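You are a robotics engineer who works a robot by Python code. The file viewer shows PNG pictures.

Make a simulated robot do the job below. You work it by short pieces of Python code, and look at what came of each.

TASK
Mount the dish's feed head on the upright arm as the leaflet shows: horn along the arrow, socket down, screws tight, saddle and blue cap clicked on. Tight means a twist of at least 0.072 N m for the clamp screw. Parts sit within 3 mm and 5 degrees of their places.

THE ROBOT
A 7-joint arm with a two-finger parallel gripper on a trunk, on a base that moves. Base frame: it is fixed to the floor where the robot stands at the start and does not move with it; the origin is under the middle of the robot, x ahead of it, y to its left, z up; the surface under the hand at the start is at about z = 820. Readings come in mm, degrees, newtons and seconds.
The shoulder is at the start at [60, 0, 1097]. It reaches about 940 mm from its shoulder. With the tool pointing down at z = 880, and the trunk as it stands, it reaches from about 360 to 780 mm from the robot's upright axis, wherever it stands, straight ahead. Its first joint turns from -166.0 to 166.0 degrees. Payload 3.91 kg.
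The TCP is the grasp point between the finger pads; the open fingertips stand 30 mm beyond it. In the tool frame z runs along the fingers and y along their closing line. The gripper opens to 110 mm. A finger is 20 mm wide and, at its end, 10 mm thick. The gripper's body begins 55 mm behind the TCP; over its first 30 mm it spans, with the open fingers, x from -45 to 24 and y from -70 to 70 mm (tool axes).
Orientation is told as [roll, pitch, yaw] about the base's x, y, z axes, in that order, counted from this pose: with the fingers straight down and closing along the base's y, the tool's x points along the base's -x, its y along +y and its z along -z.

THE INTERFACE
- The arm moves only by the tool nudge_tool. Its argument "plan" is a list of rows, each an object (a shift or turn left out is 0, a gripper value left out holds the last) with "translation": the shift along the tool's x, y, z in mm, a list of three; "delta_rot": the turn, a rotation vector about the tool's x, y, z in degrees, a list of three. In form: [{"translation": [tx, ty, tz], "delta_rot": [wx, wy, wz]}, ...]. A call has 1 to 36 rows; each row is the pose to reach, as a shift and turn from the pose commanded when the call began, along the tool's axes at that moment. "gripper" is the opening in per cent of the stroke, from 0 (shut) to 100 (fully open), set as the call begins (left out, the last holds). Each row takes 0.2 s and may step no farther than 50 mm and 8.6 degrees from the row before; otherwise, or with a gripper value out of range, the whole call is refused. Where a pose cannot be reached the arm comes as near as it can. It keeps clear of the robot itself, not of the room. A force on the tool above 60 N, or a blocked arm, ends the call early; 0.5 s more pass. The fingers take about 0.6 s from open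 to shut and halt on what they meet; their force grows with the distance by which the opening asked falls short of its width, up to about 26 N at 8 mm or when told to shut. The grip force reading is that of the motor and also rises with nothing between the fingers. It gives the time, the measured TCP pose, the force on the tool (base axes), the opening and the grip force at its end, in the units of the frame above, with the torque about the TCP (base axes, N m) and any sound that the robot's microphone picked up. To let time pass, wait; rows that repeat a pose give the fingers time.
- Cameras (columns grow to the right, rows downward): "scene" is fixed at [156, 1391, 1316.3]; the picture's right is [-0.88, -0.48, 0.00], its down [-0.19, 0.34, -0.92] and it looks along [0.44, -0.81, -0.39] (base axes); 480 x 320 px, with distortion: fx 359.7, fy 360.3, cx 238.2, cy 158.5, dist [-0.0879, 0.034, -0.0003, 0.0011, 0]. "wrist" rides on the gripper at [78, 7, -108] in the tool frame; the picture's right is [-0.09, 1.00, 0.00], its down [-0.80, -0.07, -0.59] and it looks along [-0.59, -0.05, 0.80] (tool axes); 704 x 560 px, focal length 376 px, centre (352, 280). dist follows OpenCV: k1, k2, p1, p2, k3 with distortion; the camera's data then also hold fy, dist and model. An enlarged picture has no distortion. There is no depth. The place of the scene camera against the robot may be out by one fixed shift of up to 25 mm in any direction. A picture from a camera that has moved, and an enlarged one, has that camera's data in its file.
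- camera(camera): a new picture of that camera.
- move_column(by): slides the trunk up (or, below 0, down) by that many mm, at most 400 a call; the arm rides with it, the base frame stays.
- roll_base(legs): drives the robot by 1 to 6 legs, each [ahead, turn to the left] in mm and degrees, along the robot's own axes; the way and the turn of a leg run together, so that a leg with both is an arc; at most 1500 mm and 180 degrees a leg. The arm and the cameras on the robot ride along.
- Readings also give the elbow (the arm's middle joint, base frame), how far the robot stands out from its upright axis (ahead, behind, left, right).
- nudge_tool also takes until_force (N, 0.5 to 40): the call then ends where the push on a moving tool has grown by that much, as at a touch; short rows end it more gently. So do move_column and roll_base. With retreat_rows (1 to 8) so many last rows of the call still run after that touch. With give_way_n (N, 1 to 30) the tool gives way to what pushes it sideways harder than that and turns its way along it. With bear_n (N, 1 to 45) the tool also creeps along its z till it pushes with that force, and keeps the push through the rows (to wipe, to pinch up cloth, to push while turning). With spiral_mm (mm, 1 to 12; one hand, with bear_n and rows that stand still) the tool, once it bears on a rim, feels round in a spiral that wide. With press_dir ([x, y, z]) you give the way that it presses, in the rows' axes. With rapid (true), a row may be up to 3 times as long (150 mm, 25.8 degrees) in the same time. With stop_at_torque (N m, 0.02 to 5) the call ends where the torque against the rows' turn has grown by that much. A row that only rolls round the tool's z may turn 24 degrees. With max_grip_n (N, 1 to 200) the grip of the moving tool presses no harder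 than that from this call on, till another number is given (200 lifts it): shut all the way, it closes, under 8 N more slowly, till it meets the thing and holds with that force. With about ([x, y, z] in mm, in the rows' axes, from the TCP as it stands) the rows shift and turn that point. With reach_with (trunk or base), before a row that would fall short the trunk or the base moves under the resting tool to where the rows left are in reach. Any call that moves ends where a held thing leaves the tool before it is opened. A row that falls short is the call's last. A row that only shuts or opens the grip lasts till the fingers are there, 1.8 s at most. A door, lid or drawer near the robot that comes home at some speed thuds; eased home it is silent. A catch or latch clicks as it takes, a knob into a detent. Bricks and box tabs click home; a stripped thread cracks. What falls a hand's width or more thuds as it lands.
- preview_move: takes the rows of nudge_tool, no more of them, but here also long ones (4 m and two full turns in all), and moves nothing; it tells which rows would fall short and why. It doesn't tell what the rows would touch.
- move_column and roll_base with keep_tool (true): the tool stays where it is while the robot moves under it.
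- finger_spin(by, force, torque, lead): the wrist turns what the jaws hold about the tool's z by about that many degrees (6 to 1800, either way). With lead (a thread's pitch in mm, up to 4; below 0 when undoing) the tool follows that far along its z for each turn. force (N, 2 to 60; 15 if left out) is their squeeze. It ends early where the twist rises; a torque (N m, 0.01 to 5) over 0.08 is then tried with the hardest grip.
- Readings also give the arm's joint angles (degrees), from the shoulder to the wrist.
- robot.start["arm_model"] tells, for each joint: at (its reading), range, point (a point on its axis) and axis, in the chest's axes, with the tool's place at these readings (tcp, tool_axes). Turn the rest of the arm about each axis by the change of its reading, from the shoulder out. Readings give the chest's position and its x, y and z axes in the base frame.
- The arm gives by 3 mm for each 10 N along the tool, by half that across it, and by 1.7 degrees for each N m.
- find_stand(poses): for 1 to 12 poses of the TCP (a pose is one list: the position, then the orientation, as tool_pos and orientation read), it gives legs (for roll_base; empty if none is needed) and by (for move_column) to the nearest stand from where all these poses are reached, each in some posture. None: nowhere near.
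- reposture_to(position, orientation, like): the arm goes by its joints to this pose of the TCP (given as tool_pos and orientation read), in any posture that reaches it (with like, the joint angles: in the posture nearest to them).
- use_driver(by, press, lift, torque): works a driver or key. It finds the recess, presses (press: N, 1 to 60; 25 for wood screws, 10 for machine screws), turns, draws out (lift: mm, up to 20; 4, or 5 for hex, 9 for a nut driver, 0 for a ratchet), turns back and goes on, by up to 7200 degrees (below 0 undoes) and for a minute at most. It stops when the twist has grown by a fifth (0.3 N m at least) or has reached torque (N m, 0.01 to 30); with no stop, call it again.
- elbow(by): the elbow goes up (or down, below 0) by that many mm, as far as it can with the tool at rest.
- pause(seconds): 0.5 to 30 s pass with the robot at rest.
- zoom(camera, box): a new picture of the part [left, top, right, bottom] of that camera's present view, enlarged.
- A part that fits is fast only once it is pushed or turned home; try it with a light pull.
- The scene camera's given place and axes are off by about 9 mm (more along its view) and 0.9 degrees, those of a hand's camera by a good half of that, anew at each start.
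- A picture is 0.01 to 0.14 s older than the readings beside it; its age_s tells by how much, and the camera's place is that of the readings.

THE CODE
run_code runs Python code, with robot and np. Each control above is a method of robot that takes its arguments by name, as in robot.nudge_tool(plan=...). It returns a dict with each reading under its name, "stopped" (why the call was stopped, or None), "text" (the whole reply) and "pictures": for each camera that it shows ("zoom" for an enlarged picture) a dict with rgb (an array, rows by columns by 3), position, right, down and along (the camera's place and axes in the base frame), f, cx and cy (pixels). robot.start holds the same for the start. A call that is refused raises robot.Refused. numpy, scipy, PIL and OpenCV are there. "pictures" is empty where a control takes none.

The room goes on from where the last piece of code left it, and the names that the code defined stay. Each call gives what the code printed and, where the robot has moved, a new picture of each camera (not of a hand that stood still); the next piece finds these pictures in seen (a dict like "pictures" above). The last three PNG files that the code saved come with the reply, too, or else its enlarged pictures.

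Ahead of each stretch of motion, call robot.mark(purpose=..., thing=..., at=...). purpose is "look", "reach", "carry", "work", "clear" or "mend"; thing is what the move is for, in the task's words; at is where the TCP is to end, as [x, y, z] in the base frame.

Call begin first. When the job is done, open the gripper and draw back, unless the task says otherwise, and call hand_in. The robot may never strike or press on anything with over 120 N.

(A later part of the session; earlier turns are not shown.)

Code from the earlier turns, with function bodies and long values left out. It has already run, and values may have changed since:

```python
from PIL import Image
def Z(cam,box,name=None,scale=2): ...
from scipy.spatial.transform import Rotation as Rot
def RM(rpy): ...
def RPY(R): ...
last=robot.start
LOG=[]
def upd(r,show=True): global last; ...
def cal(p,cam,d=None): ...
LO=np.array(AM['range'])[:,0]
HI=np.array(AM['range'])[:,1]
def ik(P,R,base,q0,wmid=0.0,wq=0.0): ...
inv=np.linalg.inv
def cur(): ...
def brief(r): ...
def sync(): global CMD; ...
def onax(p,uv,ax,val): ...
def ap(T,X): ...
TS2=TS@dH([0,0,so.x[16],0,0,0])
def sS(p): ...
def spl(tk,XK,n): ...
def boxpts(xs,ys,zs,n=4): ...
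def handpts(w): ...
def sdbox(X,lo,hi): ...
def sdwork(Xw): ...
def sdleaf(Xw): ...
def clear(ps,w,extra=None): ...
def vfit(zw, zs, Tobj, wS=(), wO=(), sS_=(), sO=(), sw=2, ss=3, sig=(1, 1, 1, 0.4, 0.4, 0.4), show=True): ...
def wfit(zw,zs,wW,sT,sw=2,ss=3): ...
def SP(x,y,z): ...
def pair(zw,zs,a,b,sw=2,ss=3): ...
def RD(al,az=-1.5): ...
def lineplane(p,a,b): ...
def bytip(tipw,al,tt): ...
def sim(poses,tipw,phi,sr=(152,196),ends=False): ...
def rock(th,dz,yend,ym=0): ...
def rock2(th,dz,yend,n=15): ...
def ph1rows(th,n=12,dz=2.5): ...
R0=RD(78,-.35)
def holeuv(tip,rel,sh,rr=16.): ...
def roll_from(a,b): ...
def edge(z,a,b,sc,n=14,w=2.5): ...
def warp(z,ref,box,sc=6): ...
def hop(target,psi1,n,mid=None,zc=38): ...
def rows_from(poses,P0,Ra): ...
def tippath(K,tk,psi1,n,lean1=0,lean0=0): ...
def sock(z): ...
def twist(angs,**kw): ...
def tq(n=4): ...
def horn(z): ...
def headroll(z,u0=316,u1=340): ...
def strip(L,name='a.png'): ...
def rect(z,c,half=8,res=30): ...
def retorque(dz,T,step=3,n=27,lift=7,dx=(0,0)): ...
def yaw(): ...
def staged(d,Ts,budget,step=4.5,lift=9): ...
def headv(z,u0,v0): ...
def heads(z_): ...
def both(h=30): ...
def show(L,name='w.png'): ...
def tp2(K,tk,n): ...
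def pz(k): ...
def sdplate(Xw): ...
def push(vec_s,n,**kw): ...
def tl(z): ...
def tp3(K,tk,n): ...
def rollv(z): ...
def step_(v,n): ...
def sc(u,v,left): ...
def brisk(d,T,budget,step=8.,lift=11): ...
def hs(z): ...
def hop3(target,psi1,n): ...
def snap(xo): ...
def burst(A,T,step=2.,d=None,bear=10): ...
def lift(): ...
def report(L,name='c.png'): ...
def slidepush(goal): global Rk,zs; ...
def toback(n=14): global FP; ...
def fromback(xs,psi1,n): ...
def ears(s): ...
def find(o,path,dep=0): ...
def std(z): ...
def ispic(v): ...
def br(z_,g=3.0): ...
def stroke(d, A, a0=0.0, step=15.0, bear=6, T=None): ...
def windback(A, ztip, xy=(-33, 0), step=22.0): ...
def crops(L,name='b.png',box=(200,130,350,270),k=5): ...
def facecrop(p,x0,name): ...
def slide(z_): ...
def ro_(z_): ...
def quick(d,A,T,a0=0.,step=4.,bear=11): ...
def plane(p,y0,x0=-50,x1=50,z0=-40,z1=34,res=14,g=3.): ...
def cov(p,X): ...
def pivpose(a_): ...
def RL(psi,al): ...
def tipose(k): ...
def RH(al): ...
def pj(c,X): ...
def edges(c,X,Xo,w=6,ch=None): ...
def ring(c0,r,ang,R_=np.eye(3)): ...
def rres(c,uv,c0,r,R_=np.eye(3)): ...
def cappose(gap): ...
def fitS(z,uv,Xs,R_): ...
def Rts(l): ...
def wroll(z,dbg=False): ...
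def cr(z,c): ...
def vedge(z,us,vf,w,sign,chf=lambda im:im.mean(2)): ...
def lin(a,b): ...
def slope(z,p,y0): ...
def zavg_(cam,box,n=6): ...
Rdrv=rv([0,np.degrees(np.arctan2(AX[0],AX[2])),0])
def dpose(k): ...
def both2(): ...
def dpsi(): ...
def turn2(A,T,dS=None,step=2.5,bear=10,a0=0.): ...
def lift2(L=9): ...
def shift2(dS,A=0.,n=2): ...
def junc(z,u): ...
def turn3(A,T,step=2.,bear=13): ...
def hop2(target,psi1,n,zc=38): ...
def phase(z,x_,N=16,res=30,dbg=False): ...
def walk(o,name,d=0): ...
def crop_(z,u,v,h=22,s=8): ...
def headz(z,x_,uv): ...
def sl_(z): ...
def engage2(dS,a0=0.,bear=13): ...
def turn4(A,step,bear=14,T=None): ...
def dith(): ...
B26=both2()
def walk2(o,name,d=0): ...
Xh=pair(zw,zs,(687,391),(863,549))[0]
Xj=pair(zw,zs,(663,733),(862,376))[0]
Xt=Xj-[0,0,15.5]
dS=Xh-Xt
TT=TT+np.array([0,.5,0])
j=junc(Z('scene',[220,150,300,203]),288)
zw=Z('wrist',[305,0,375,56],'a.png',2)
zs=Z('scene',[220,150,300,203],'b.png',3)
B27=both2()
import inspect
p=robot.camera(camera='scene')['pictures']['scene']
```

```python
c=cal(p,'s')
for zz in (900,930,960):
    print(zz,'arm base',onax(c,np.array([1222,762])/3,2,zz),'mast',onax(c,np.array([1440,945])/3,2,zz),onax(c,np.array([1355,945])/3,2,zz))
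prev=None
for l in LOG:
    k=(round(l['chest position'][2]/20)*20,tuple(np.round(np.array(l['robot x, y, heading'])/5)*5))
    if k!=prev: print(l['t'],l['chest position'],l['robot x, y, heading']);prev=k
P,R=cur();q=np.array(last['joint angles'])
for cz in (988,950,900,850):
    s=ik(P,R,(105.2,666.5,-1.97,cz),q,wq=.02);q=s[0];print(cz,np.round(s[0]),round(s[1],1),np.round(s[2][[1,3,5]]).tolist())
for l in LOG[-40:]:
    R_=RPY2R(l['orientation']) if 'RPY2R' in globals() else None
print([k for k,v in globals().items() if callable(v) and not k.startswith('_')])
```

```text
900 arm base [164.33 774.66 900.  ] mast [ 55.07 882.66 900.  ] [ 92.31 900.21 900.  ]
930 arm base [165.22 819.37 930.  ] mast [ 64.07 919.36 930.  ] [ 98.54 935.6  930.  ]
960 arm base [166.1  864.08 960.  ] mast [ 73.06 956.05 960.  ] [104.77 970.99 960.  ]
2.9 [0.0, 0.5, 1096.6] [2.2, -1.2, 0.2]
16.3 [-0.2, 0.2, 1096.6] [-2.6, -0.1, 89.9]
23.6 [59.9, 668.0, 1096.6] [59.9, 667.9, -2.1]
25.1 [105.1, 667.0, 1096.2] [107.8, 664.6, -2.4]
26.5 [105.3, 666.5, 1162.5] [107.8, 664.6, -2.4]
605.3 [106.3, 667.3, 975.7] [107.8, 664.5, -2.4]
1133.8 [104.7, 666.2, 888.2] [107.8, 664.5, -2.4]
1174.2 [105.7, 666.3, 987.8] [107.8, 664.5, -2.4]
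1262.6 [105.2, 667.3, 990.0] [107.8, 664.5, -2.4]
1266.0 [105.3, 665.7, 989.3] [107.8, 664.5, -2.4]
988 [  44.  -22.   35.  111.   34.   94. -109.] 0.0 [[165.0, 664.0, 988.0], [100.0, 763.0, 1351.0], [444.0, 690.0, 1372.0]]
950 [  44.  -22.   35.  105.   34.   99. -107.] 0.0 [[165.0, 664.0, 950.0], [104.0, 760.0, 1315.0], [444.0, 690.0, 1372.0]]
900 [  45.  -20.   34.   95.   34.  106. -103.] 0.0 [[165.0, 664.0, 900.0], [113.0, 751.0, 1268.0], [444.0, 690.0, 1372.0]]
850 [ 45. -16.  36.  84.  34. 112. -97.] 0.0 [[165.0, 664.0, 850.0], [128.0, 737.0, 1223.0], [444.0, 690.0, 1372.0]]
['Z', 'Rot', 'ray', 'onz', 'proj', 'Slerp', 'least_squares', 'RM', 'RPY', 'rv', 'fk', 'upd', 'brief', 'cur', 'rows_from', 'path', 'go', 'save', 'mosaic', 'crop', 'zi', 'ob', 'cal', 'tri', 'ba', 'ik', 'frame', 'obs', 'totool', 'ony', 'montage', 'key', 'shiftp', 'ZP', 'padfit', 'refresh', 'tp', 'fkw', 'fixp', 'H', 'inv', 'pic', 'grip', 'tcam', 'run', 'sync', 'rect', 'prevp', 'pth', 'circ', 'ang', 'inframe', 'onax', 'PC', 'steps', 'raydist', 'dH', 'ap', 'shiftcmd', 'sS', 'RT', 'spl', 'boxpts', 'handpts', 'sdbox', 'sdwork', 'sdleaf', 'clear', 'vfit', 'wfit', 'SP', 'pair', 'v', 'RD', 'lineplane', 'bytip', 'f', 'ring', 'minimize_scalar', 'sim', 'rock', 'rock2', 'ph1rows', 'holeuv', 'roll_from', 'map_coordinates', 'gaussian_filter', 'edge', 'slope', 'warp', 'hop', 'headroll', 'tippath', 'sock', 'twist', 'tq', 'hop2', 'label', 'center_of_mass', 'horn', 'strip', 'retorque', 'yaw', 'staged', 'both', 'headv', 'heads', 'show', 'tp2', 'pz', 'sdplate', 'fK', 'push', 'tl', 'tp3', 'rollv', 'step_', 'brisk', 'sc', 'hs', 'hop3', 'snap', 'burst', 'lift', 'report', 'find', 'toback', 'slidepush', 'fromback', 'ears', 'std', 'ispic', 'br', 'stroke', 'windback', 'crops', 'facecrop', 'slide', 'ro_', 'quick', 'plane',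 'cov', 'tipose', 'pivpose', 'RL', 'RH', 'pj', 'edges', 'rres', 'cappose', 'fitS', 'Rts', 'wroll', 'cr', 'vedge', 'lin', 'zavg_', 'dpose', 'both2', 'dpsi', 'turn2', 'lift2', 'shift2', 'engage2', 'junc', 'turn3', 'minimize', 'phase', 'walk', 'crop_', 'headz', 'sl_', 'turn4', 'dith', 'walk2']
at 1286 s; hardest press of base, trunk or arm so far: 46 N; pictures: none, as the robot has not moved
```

```python
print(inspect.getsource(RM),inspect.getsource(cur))
def row(l):
    R_=RM(*l['orientation']) if RM.__code__.co_argcount==3 else RM(l['orientation']);P_=np.array(l['tool_pos']);Rd=R_@Rdrv
    tip=ap(inv(TS2),P_+R_@TT);T_=np.array(l['ft_torque'])-np.cross(R_@TT/1000,np.array(l['force']))
    return '%.1f psi %.1f tip %s F %s Tz_tip %.2f %s %s'%(l['t'],np.degrees(np.arctan2(Rd[1,0],Rd[0,0]))%360,np.round(tip,1),l['force'],T_[2],(l['stopped'] or '')[:40],l.get('heard') or '')
for l in LOG:
    if l['t']>1172: print(row(l))
```

```text
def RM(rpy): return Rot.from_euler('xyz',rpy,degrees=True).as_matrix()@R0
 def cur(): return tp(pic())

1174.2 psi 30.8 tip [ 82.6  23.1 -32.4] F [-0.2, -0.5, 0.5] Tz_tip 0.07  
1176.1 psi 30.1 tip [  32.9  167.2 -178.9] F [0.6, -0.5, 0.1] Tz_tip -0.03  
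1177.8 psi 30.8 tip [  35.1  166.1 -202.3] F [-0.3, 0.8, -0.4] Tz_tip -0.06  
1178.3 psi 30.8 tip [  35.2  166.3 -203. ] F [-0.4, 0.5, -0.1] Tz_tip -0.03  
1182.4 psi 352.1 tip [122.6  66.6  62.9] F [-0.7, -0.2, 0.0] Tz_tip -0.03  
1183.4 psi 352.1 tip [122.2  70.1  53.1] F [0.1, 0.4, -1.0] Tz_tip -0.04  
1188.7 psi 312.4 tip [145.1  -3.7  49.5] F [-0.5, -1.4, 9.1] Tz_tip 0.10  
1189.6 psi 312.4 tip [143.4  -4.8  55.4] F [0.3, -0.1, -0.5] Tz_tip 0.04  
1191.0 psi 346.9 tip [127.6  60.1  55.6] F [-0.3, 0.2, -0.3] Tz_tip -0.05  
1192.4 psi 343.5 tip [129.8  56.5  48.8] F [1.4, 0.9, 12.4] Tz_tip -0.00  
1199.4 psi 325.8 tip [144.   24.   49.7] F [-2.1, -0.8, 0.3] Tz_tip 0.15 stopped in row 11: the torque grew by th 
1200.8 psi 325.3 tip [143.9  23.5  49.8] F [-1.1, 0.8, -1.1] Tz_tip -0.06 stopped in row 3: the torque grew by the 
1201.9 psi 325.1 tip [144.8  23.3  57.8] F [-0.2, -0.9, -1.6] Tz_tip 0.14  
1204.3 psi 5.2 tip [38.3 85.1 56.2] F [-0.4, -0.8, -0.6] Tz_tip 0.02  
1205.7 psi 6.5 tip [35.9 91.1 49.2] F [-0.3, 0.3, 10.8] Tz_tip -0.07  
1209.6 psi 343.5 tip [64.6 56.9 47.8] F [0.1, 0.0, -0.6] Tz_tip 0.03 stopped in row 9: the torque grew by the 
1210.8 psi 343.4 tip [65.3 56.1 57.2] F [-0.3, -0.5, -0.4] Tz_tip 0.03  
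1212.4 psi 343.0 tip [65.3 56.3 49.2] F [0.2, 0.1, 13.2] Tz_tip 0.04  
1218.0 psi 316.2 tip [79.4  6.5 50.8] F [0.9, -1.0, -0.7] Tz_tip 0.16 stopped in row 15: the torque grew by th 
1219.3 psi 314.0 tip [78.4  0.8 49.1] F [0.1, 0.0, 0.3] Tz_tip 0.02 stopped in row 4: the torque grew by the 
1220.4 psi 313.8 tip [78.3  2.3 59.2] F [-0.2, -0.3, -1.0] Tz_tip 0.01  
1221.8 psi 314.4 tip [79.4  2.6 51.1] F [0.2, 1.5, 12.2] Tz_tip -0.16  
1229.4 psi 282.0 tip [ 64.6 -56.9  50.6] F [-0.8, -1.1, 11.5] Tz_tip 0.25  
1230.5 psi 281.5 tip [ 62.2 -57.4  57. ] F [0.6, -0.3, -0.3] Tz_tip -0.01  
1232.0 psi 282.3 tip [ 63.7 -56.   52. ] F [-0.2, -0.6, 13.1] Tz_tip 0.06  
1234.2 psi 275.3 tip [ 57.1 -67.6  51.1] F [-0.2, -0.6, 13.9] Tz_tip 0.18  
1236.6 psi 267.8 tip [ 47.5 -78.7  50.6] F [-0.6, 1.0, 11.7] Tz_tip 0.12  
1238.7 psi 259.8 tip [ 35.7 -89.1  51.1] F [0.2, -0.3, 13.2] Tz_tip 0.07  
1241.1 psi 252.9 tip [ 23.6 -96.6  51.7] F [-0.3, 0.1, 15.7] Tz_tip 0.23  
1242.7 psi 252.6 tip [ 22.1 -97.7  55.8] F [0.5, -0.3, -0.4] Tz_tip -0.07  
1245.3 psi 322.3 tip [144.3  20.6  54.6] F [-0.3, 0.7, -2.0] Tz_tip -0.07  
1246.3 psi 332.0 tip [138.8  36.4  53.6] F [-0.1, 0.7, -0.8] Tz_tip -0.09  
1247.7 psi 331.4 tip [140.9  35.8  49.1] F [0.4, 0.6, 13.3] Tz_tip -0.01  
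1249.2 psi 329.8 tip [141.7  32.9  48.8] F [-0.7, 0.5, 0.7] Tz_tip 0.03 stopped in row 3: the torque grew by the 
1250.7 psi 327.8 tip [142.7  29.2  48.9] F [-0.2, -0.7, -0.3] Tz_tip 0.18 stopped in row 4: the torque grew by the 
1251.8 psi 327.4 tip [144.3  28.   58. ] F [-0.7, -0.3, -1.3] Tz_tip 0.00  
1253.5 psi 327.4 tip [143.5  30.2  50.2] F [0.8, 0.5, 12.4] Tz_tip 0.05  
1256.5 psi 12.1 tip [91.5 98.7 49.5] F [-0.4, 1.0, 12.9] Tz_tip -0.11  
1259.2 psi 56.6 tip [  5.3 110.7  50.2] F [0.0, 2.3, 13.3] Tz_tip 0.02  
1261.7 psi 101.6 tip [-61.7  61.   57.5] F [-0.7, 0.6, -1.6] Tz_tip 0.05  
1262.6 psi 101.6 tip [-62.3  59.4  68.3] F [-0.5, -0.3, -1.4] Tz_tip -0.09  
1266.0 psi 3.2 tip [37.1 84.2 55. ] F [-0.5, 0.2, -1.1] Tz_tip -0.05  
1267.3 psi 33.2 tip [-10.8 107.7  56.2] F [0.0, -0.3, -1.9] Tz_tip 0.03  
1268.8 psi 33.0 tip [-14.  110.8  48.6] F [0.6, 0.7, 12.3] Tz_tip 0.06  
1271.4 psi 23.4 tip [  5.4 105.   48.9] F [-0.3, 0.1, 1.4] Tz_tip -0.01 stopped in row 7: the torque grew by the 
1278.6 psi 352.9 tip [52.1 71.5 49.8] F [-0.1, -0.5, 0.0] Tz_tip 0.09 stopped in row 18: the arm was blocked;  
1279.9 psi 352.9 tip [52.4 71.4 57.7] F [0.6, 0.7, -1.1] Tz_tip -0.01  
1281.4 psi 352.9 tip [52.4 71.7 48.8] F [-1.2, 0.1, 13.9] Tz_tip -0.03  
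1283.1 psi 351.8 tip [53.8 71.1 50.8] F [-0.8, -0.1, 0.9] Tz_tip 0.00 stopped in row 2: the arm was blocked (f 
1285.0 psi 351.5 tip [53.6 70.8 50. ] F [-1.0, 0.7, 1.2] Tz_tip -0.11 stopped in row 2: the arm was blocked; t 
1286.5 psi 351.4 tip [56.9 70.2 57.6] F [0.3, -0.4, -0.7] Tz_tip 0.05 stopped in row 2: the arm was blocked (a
at 1286 s; hardest press of base, trunk or arm so far: 46 N; pictures: none, as the robot has not moved
```

```python
R00=np.diag([-1.,1,-1])
def RM2(o): return Rot.from_euler('xyz',o,degrees=True).as_matrix()@R00
def row(l):
    R_=RM2(l['orientation']);P_=np.array(l['tool_pos']);Rd=R_@Rdrv
    tip=ap(inv(TS2),P_+R_@TT);T_=np.array(l['ft_torque'])-np.cross(R_@TT/1000,np.array(l['force']))
    return '%.1f psi %.1f tip %s F %s Tz %.2f %s %s'%(l['t'],np.degrees(np.arctan2(Rd[1,0],Rd[0,0]))%360,np.round(tip,1),l['force'],T_[2],(l['stopped'] or '')[:40],l.get('heard') or '')
for l in LOG:
    if l['t']>1180: print(row(l),np.round(l['elbow']))
print(RPY(cur()[1]),last['orientation'])
print([(l['t'],l.get('heard')) for l in LOG if l.get('heard')])
for l in LOG:
    ex=[s for s in l['text'].split('\n') if any(k in s for k in('turned','twist','amiss','recess'))]
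    if ex: print(l['t'],np.round(ap(inv(TS2),np.array(l['tool_pos']))),ex)
```

```text
1182.4 psi 275.9 tip [36.7 -2.5 23.1] F [-0.7, -0.2, 0.0] Tz -0.00   [ 209.  520. 1341.]
1183.4 psi 275.9 tip [36.2  1.  13.4] F [0.1, 0.4, -1.0] Tz -0.01   [ 209.  520. 1341.]
1188.7 psi 236.3 tip [35.1 -2.2  9.1] F [-0.5, -1.4, 9.1] Tz -0.06   [ 150.  544. 1349.]
1189.6 psi 236.2 tip [33.1 -3.  15.7] F [0.3, -0.1, -0.5] Tz 0.03   [ 150.  544. 1349.]
1191.0 psi 270.7 tip [35.6 -0.9 16. ] F [-0.3, 0.2, -0.3] Tz -0.01   [ 194.  531. 1344.]
1192.4 psi 267.7 tip [34.8  0.9  8.5] F [1.4, 0.9, 12.4] Tz 0.02   [ 189.  528. 1344.]
1199.4 psi 250.0 tip [37.  -0.3  8.4] F [-2.1, -0.8, 0.3] Tz 0.10 stopped in row 11: the torque grew by th  [ 161.  538. 1349.]
1200.8 psi 249.6 tip [36.8 -0.1  8.3] F [-1.1, 0.8, -1.1] Tz 0.05 stopped in row 3: the torque grew by the  [ 159.  536. 1350.]
1201.9 psi 249.6 tip [37.8 -0.  16. ] F [-0.2, -0.9, -1.6] Tz 0.05   [ 159.  533. 1348.]
1204.3 psi 289.1 tip [-29.7  -1.8  16.5] F [-0.4, -0.8, -0.6] Tz -0.00   [ 187.  489. 1327.]
1205.7 psi 290.6 tip [-29.7   2.7   8.9] F [-0.3, 0.3, 10.8] Tz -0.02   [ 188.  489. 1328.]
1209.6 psi 267.3 tip [-30.7   1.4   7.8] F [0.1, 0.0, -0.6] Tz 0.02 stopped in row 9: the torque grew by the  [ 145.  496. 1333.]
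1210.8 psi 267.3 tip [-29.9   0.7  17.1] F [-0.3, -0.5, -0.4] Tz 0.00   [ 147.  501. 1334.]
1212.4 psi 267.3 tip [-29.8   1.4   8.1] F [0.2, 0.1, 13.2] Tz 0.04   [ 144.  496. 1330.]
1218.0 psi 240.5 tip [-30.1   0.2   9.3] F [0.9, -1.0, -0.7] Tz 0.05 stopped in row 15: the torque grew by th  [ 101.  517. 1336.]
1219.3 psi 238.4 tip [-31.2  -1.4   7.6] F [0.1, 0.0, 0.3] Tz 0.02 stopped in row 4: the torque grew by the  [  98.  520. 1334.]
1220.4 psi 238.4 tip [-31.2   0.4  17.1] F [-0.2, -0.3, -1.0] Tz -0.03   [  98.  520. 1334.]
1221.8 psi 239.3 tip [-29.7  -0.8   8.4] F [0.2, 1.5, 12.2] Tz 0.01   [  93.  516. 1332.]
1229.4 psi 206.8 tip [-29.3  -1.5   7.6] F [-0.8, -1.1, 11.5] Tz 0.10   [  61.  558. 1343.]
1230.5 psi 206.2 tip [-31.3  -1.   14.3] F [0.6, -0.3, -0.3] Tz 0.00   [  62.  562. 1338.]
1232.0 psi 207.4 tip [-30.5  -1.3   8.6] F [-0.2, -0.6, 13.1] Tz -0.00   [  55.  558. 1337.]
1234.2 psi 200.2 tip [-29.7  -1.8   7.6] F [-0.2, -0.6, 13.9] Tz 0.12   [  54.  570. 1342.]
1236.6 psi 192.8 tip [-30.   -1.9   7.6] F [-0.6, 1.0, 11.7] Tz 0.14   [  52.  580. 1340.]
1238.7 psi 185.0 tip [-30.4  -2.7   7.5] F [0.2, -0.3, 13.2] Tz 0.07   [  49.  594. 1345.]
1241.1 psi 178.1 tip [-31.7  -3.    7.8] F [-0.3, 0.1, 15.7] Tz 0.20   [  49.  602. 1347.]
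1242.7 psi 177.2 tip [-32.4  -3.3  12.8] F [0.5, -0.3, -0.4] Tz -0.03   [  56.  603. 1351.]
1245.3 psi 246.1 tip [35.1  3.5 15.4] F [-0.3, 0.7, -2.0] Tz 0.01   [ 142.  594. 1366.]
1246.3 psi 255.7 tip [34.1  1.2 14.5] F [-0.1, 0.7, -0.8] Tz -0.01   [ 149.  599. 1367.]
1247.7 psi 255.5 tip [36.4  1.3  8.7] F [0.4, 0.6, 13.3] Tz 0.04   [ 149.  597. 1365.]
1249.2 psi 253.9 tip [36.1  1.4  8.7] F [-0.7, 0.5, 0.7] Tz 0.10 stopped in row 3: the torque grew by the  [ 148.  598. 1364.]
1250.7 psi 252.0 tip [36.1  1.3  8.7] F [-0.2, -0.7, -0.3] Tz 0.11 stopped in row 4: the torque grew by the  [ 148.  595. 1363.]
1251.8 psi 251.8 tip [37.9  0.6 17.1] F [-0.7, -0.3, -1.3] Tz -0.01   [ 141.  595. 1363.]
1253.5 psi 252.0 tip [37.3  2.8  8.9] F [0.8, 0.5, 12.4] Tz 0.08   [ 141.  594. 1361.]
1256.5 psi 296.8 tip [35.2  4.4  8.4] F [-0.4, 1.0, 12.9] Tz -0.01   [ 196.  657. 1373.]
1259.2 psi 341.7 tip [31.5  4.5  8.1] F [0.0, 2.3, 13.3] Tz -0.03   [ 244.  716. 1359.]
1261.7 psi 26.6 tip [32.3  3.8 17. ] F [-0.7, 0.6, -1.6] Tz 0.04   [ 287.  634. 1350.]
1262.6 psi 26.5 tip [31.7  2.  28.1] F [-0.5, -0.3, -1.4] Tz -0.03   [ 292.  631. 1348.]
1266.0 psi 287.1 tip [-33.7  -0.2  15. ] F [-0.5, 0.2, -1.1] Tz 0.01   [ 120.  776. 1350.]
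1267.3 psi 317.3 tip [-29.7  -0.7  15.9] F [0.0, -0.3, -1.9] Tz 0.02   [ 148.  722. 1367.]
1268.8 psi 317.1 tip [-33.3   2.5   8.3] F [0.6, 0.7, 12.3] Tz 0.02   [ 149.  727. 1365.]
1271.4 psi 307.3 tip [-32.    1.3   8.9] F [-0.3, 0.1, 1.4] Tz 0.03 stopped in row 7: the torque grew by the  [ 137.  733. 1364.]
1278.6 psi 277.1 tip [-32.1   1.    8.6] F [-0.1, -0.5, 0.0] Tz 0.05 stopped in row 18: the arm was blocked;   [ 102.  762. 1353.]
1279.9 psi 277.0 tip [-31.6   0.9  16.3] F [0.6, 0.7, -1.1] Tz 0.01   [ 100.  760. 1354.]
1281.4 psi 277.1 tip [-31.6   1.2   7.2] F [-1.2, 0.1, 13.9] Tz 0.06   [ 101.  766. 1351.]
1283.1 psi 276.1 tip [-31.6   2.2   9.5] F [-0.8, -0.1, 0.9] Tz 0.04 stopped in row 2: the arm was blocked (f  [ 107.  782. 1345.]
1285.0 psi 276.2 tip [-31.7   2.3   7.8] F [-1.0, 0.7, 1.2] Tz 0.02 stopped in row 2: the arm was blocked; t  [ 103.  763. 1350.]
1286.5 psi 276.1 tip [-28.4   1.9  15.1] F [0.3, -0.4, -0.7] Tz -0.01 stopped in row 2: the arm was blocked (a  [ 100.  763. 1352.]
[34.49 -1.28  6.23] [-1.2, -22.6, 96.5]
[(47.2, 'snap'), (1158.1, 'snap')]
225.1 [ 33.   1. 166.] ['turned: 553.0']
295.6 [-33.   2. 165.] ['turned: 553.0']
360.1 [-34.   2. 157.] ['turned: 986.0', 'stopped: the twist has grown']
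475.0 [ 32.  -1. 158.] ['turned: 534.0', 'stopped: the twist has grown']
at 1286 s; hardest press of base, trunk or arm so far: 46 N; pictures: none, as the robot has not moved
```

```python
R0_old=R0;print(R0_old);R0=R00
print(RPY(cur()[1]))
for l in LOG:
    if 1172<l['t']<1184: print(l['t'],l['tool_pos'],l['orientation'],l['joint angles'],l['elbow'])
ql=[l for l in LOG if abs(l['t']-1177.8)<.05][0]
for bx in (105,55,45):
    s=ik(np.array(ql['tool_pos']),RM2(ql['orientation']),(bx,668,-1.97,988),ql['joint angles'],wq=.02);print(bx,np.round(s[0]),round(s[1],1))
    q=np.array(last['joint angles'])
    for x_,ps_ in ((-33,277),(-33,250),(-33,225),(33,268),(33,220),(33,170)):
        s=ik(*dpose([*SP(x_,0,9),ps_,90]),(bx,668,-1.97,988),q,wq=.02);q=s[0];print('  ',x_,ps_,np.round(s[0]),round(s[1],1),np.round(s[2][3]),'mast dist %.0f'%np.linalg.norm(s[2][3][:2]-[bx-80,800]))
print(LO,HI)
```

```text
[[-0.01 -1.   -0.  ]
 [-0.98  0.01 -0.21]
 [ 0.21  0.   -0.98]]
[ -1.17 -22.49  96.39]
1174.2 [465.7, 952.8, 969.3] [1.9, 82.5, 89.6] [-92.5, 61.2, -54.1, 87.7, -16.1, 106.8, -56.1] [192.4, 1006.3, 1150.1]
1176.1 [418.6, 1080.4, 872.2] [0.1, 63.6, 89.8] [-91.9, 69.4, -47.5, 66.8, 4.8, 109.4, -45.7] [194.5, 1028.5, 1098.9]
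1177.8 [419.1, 1078.7, 847.4] [-0.5, 64.0, 89.8] [-91.7, 71.4, -46.3, 67.0, 5.3, 107.5, -44.4] [191.9, 1033.5, 1083.7]
1178.3 [419.4, 1078.8, 847.1] [0.1, 64.0, 90.4] [-91.5, 71.5, -46.1, 66.8, 5.3, 107.6, -44.6] [197.4, 1031.9, 1082.4]
1182.4 [507.8, 763.4, 1188.7] [-0.2, -21.3, 96.0] [-95.6, -25.3, -64.3, 100.7, -3.4, 81.7, -65.8] [208.9, 520.3, 1341.2]
1183.4 [507.8, 767.0, 1179.0] [-0.1, -21.3, 95.9] [-95.5, -25.3, -64.3, 102.2, -3.4, 80.2, -65.8] [208.9, 520.3, 1341.2]
105 [-92.  71. -46.  67.   5. 107. -45.] 0.0
   -33 277 [  44.  -22.   37.  112.   33.   93. -109.] 0.0 [ 103.  763. 1352.] mast dist 86
   -33 250 [ 50. -31.  36. 116.  39.  90. -90.] 0.0 [  79.  812. 1330.] mast dist 56
   -33 225 [ 57. -40.  36. 118.  43.  89. -72.] 0.0 [  69.  866. 1299.] mast dist 80
   33 268 [ 51. -13.  48. 105.  31.  86. -97.] 0.0 [ 152.  730. 1364.] mast dist 145
   33 220 [ 61. -31.  47. 112.  41.  80. -62.] 0.0 [ 111.  831. 1328.] mast dist 92
   33 170 [ 75. -50.  49. 111.  44.  84. -21.] 0.0 [ 133.  941. 1251.] mast dist 177
55 [-85.  74. -47.  59.   4. 109. -48.] 0.0
   -33 277 [  44.  -12.   43.  105.   29.   89. -103.] 0.0 [  97.  721. 1365.] mast dist 145
   -33 250 [ 49. -21.  42. 110.  35.  84. -84.] 0.0 [  66.  767. 1353.] mast dist 96
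   -33 225 [ 55. -30.  43. 113.  39.  80. -65.] 0.0 [  46.  819. 1331.] mast dist 74
   33 268 [ 47.  -1.  52.  97.  22.  82. -87.] 0.0 [ 150.  671. 1368.] mast dist 218
   33 220 [ 56. -17.  53. 105.  30.  71. -51.] 0.0 [  94.  757. 1358.] mast dist 126
   33 170 [ 74. -37.  60. 105.  35.  74.  -9.] 0.0 [  95.  881. 1303.] mast dist 144
45 [-84.  75. -47.  58.   3. 109. -48.] 0.0
   -33 277 [  44.  -10.   43.  104.   28.   88. -102.] 0.0 [  97.  711. 1367.] mast dist 159
   -33 250 [ 48. -19.  43. 109.  34.  82. -83.] 0.0 [  64.  756. 1357.] mast dist 108
   -33 225 [ 54. -28.  44. 112.  38.  79. -63.] 0.0 [  42.  806. 1338.] mast dist 78
   33 268 [ 45.   2.  52.  95.  20.  81. -86.] 0.0 [ 151.  660. 1367.] mast dist 232
   33 220 [ 54. -14.  54. 104.  27.  69. -47.] 0.0 [  92.  738. 1363.] mast dist 141
   33 170 [ 74. -34.  63. 104.  32.  72.  -6.] 0.0 [  89.  864. 1314.] mast dist 139
[-164.  -84. -147.    2. -164. -115. -172.] [164. 118. 147. 147. 164. 115. 172.]
at 1286 s; hardest press of base, trunk or arm so far: 46 N; pictures: none, as the robot has not moved
```

```python
def full(r): print('   ',[s for s in r['text'].split('\n') if 'leant' in s or s.startswith('stopped') or 'heard' in s],'q',np.round(r['joint angles']),'elbow',r['elbow'],'chest',r['chest position'])
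robot.mark(purpose='mend',thing='screwdriver',at=[float(x) for x in cur()[0]])
r=upd(robot.roll_base(legs=[[-80,0]],keep_tool=True),False);sync();brief(r);full(r);print(row(r))
zw=Z('wrist',[305,0,375,56],'a.png',2);zs=Z('scene',[220,150,300,203],'b.png',3);print(headroll(zs,306,345))
```

```text
t 1289.1 pos [ 440.43  767.79 1180.35] ori [ -1.22 -22.46  96.39] F [0.6, 0.4, -1.4] T [-0.06, -0.01, 0.0] w 31.5 g 25.7 stop None {'hardest press of base, trunk or arm so far': '46 N', 'stops so far': 4}
    [] q [  44.   -7.   45.  101.   27.   86. -100.] elbow [93.1, 700.8, 1370.1] chest [26.6, 669.7, 987.1]
1289.1 psi 276.0 tip [-27.4   1.9  14.6] F [0.6, 0.4, -1.4] Tz 0.00  
roll 4.50  slide -2.64
at 1289 s; hardest press of base, trunk or arm so far: 46 N; pictures: scene, wrist, a.png, b.png
```

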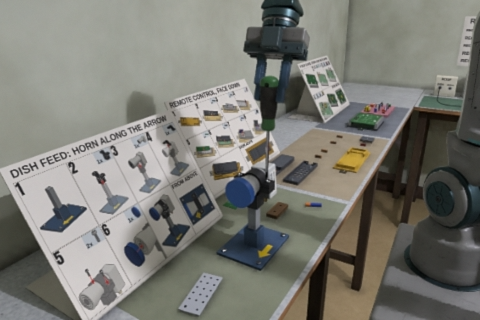

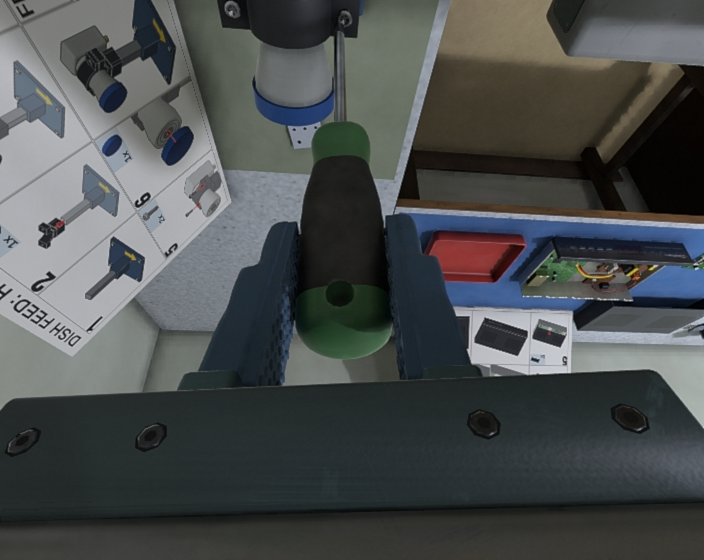

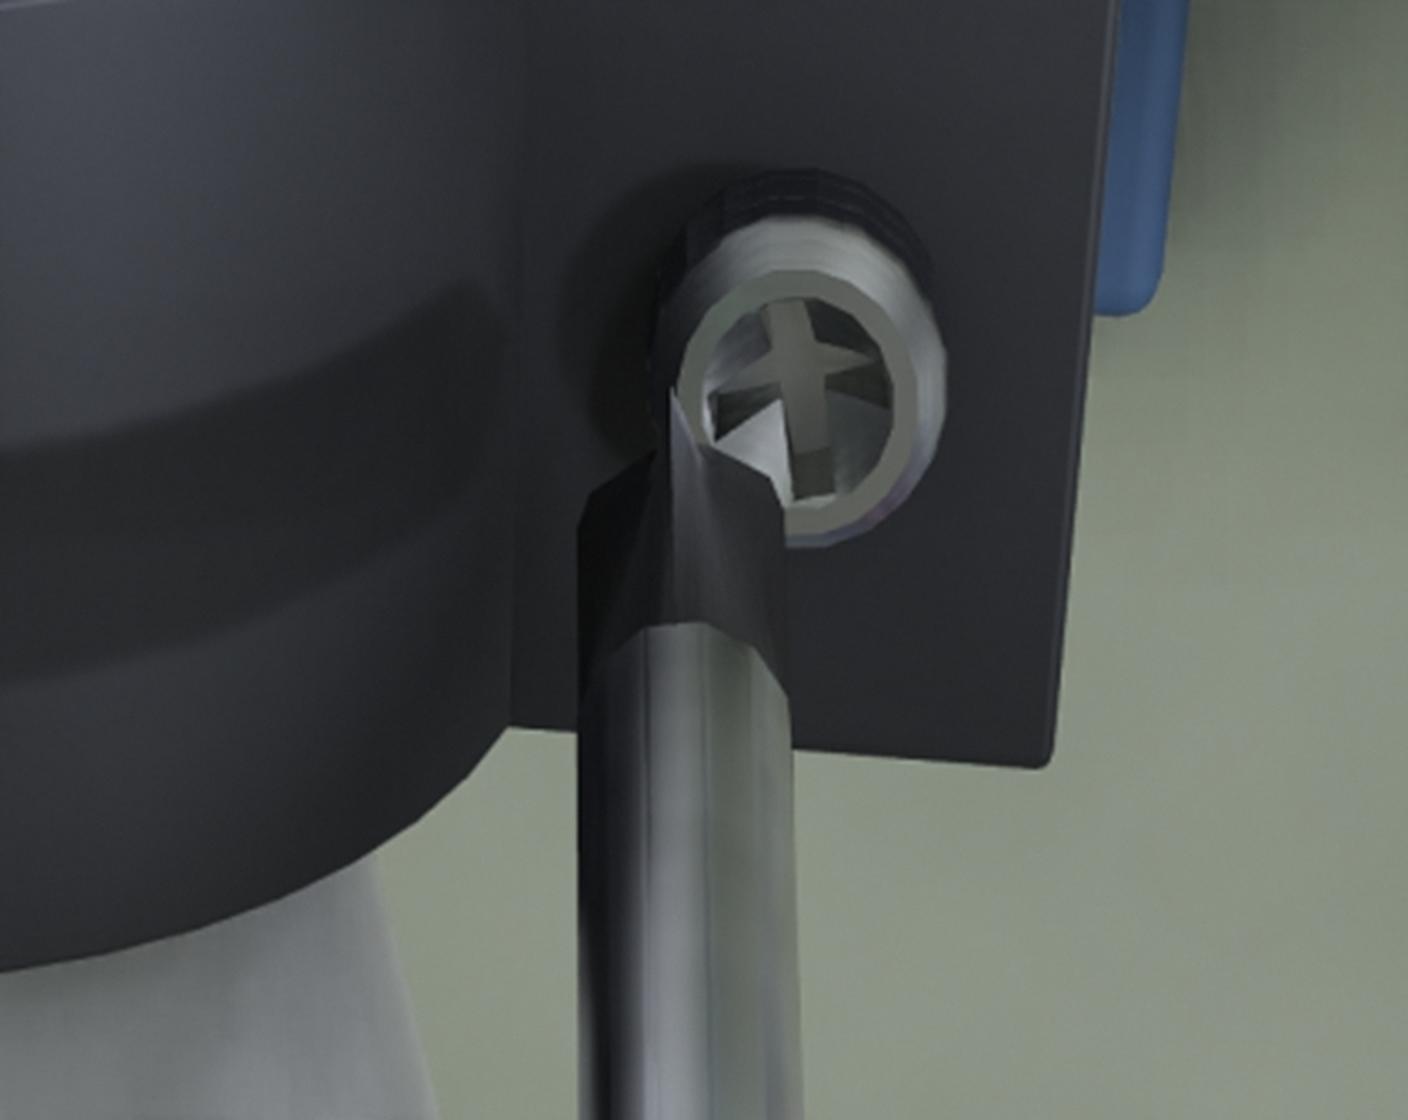

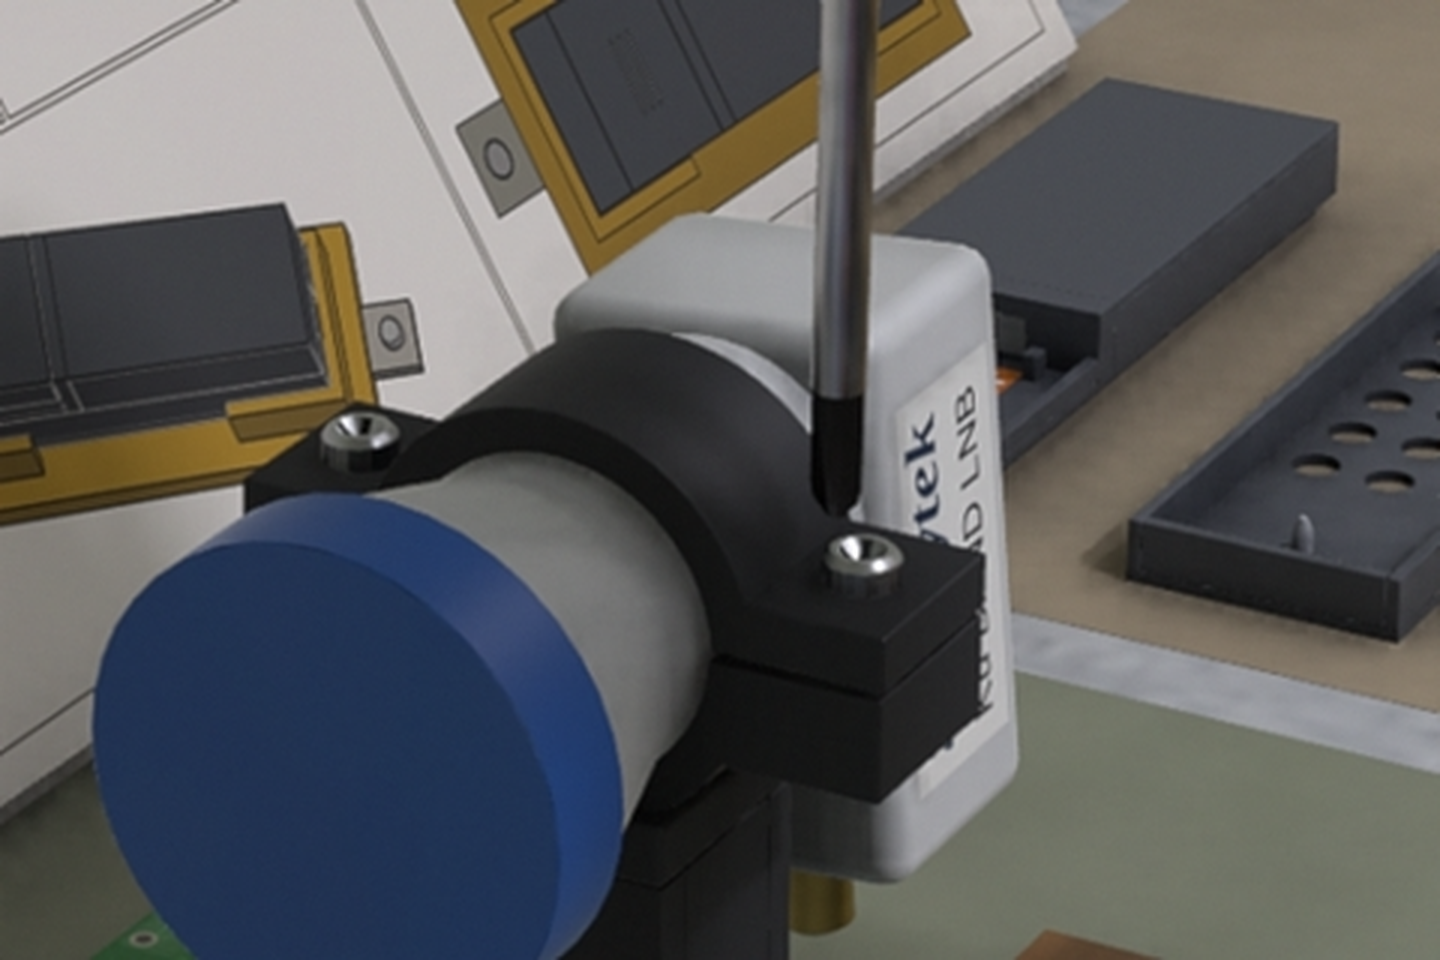

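```python
Xh=pair(zw,zs,(797,402),(863,549))[0];Xj=pair(zw,zs,(683,732),(838,393))[0];dS=Xh-(Xj-[0,0,15.5]);print(Xh,Xj,dS,phase(zw,-33))
robot.mark(purpose='reach',thing='clamp screw',at=[float(x) for x in cur()[0]+TS2[:3,:3]@dS])
shift2([dS[0],dS[1],0],0,1)
r=engage2([0,0,dS[2]]);full(r)
zw=Z('wrist',[305,0,375,56],'a.png',2);zs=Z('scene',[220,150,300,203],'b.png',3);print(junc(zs,288))
```

```text
[-33.82   1.02  12.11] [-30.65   1.32  30.69] [-3.17 -0.31 -3.08] 5.7
engage 1291.1 [0.2, -0.4, 11.4] [0.05, 0.0, 0.0] None None psi 276.1 tip [-31.29   0.92   8.85]
    [] q [  44.   -7.   44.  102.   28.   86. -101.] elbow [91.9, 698.8, 1367.2] chest [26.2, 669.6, 987.1]
457.5
at 1292 s; hardest press of base, trunk or arm so far: 46 N; pictures: scene, wrist, a.png, b.png
```

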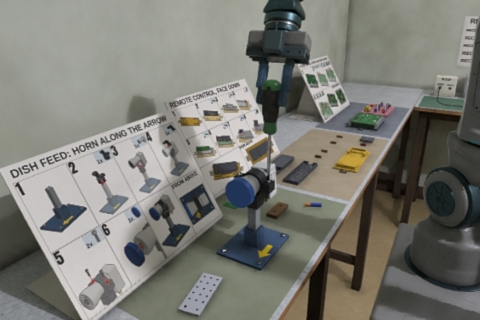

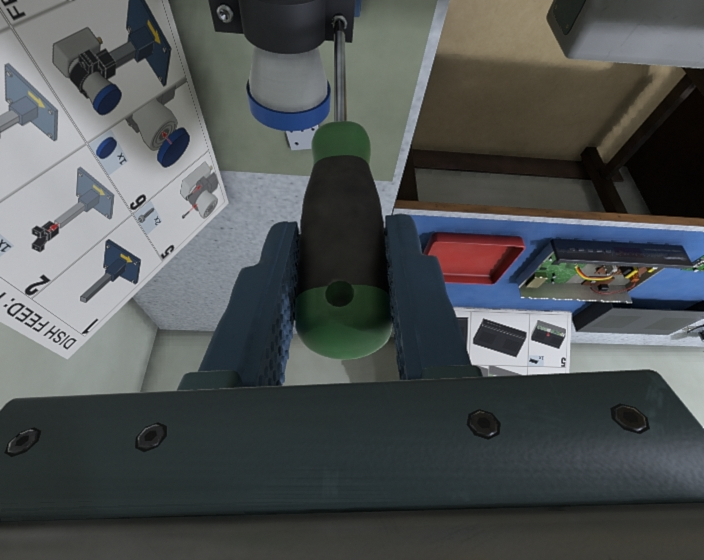

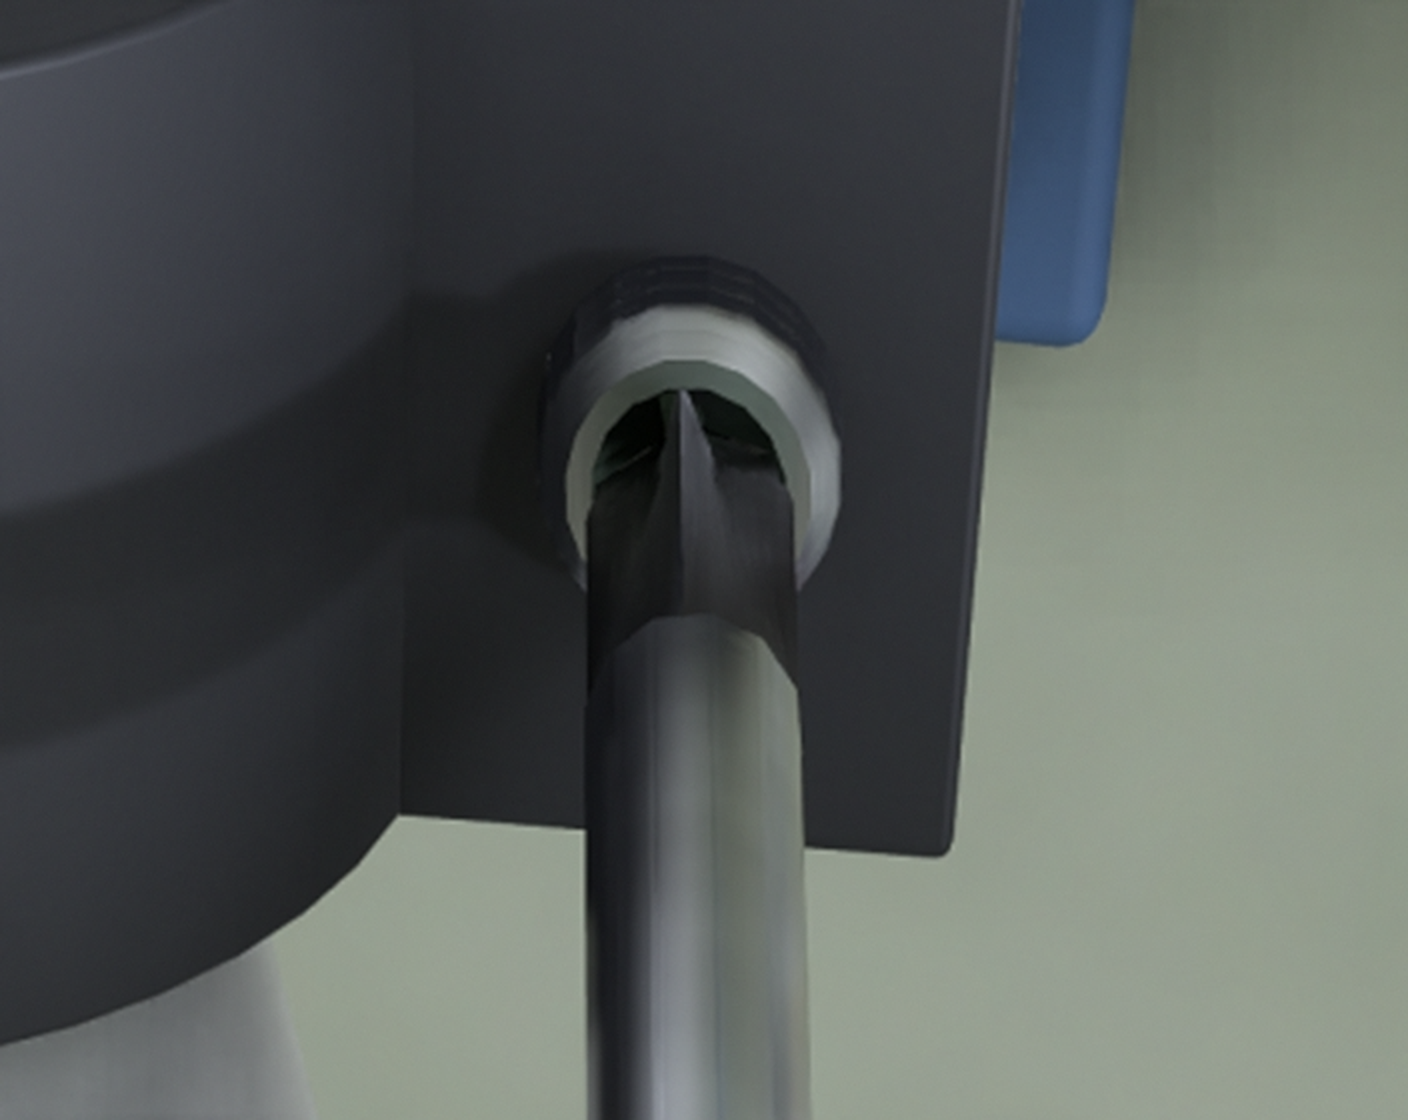

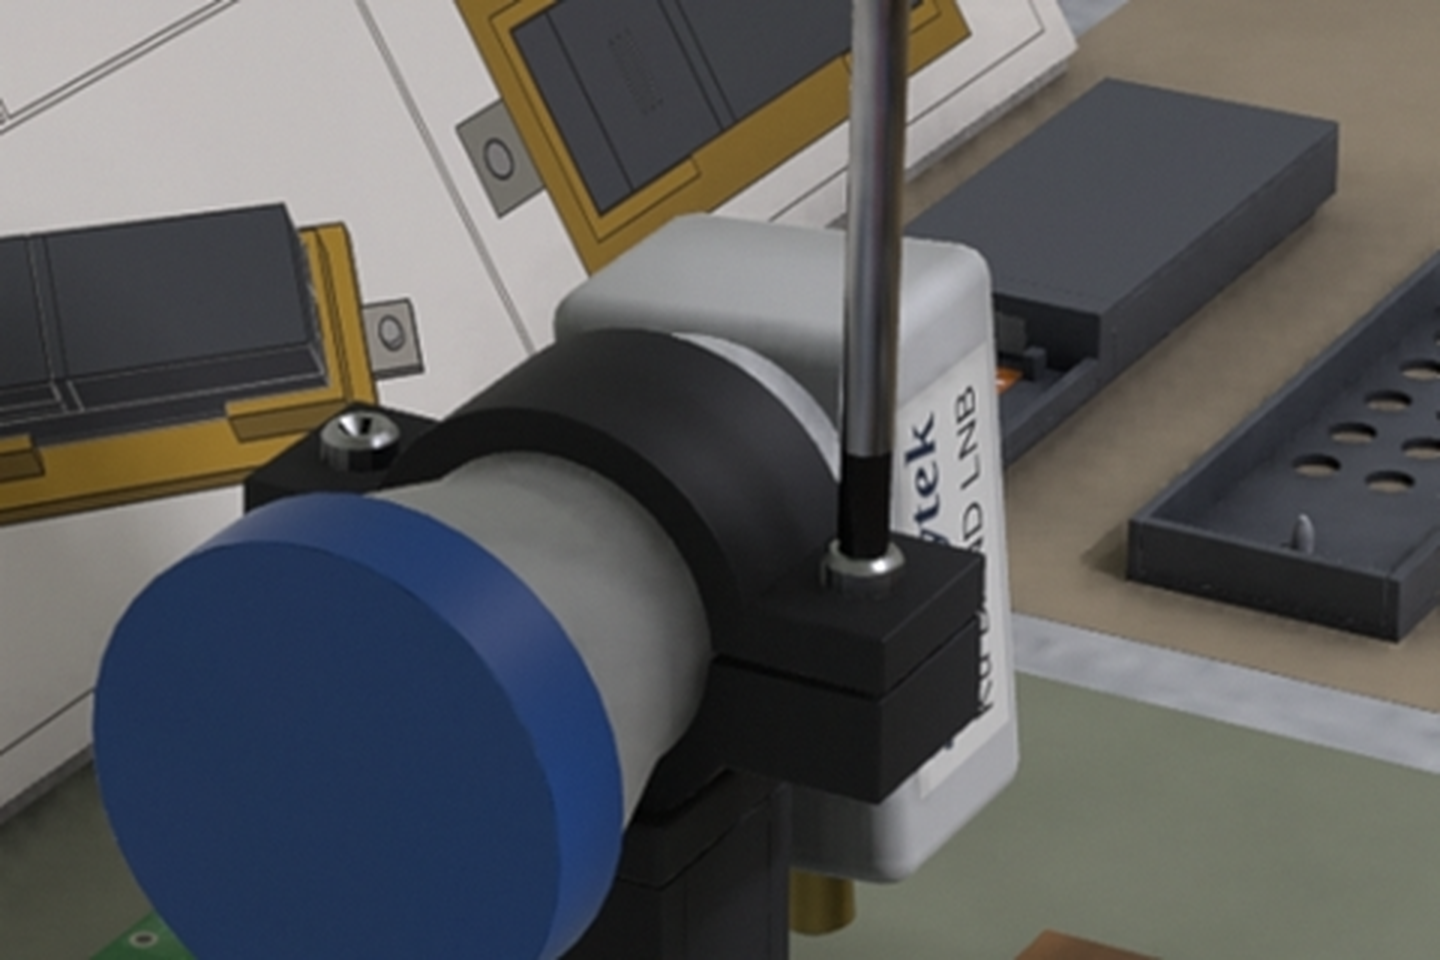

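```python
robot.mark(purpose='work',thing='clamp screw',at=[float(x) for x in cur()[0]])
r,z=turn4(28,1.5,14,0.28);full(r);print(row(r))
zw=Z('wrist',[305,0,375,56],'a.png',2);print(phase(zw,-33))
```

```text
T 0.28 turned 27.5 psi 248.6 1298.9 [-1.2, -0.2, 12.0] [0.03, 0.06, 0.15]  None roll 4.60  slide -3.14 near 71.31 far 57.59 304.5 457.5
    [] q [ 46. -16.  42. 108.  33.  78. -80.] elbow [52.2, 743.7, 1360.6] chest [26.3, 668.7, 988.1]
1298.9 psi 248.6 tip [-31.    1.4   8. ] F [-1.2, -0.2, 12.0] Tz 0.15  
12.7
at 1299 s; hardest press of base, trunk or arm so far: 46 N; pictures: scene, wrist, a.png
```

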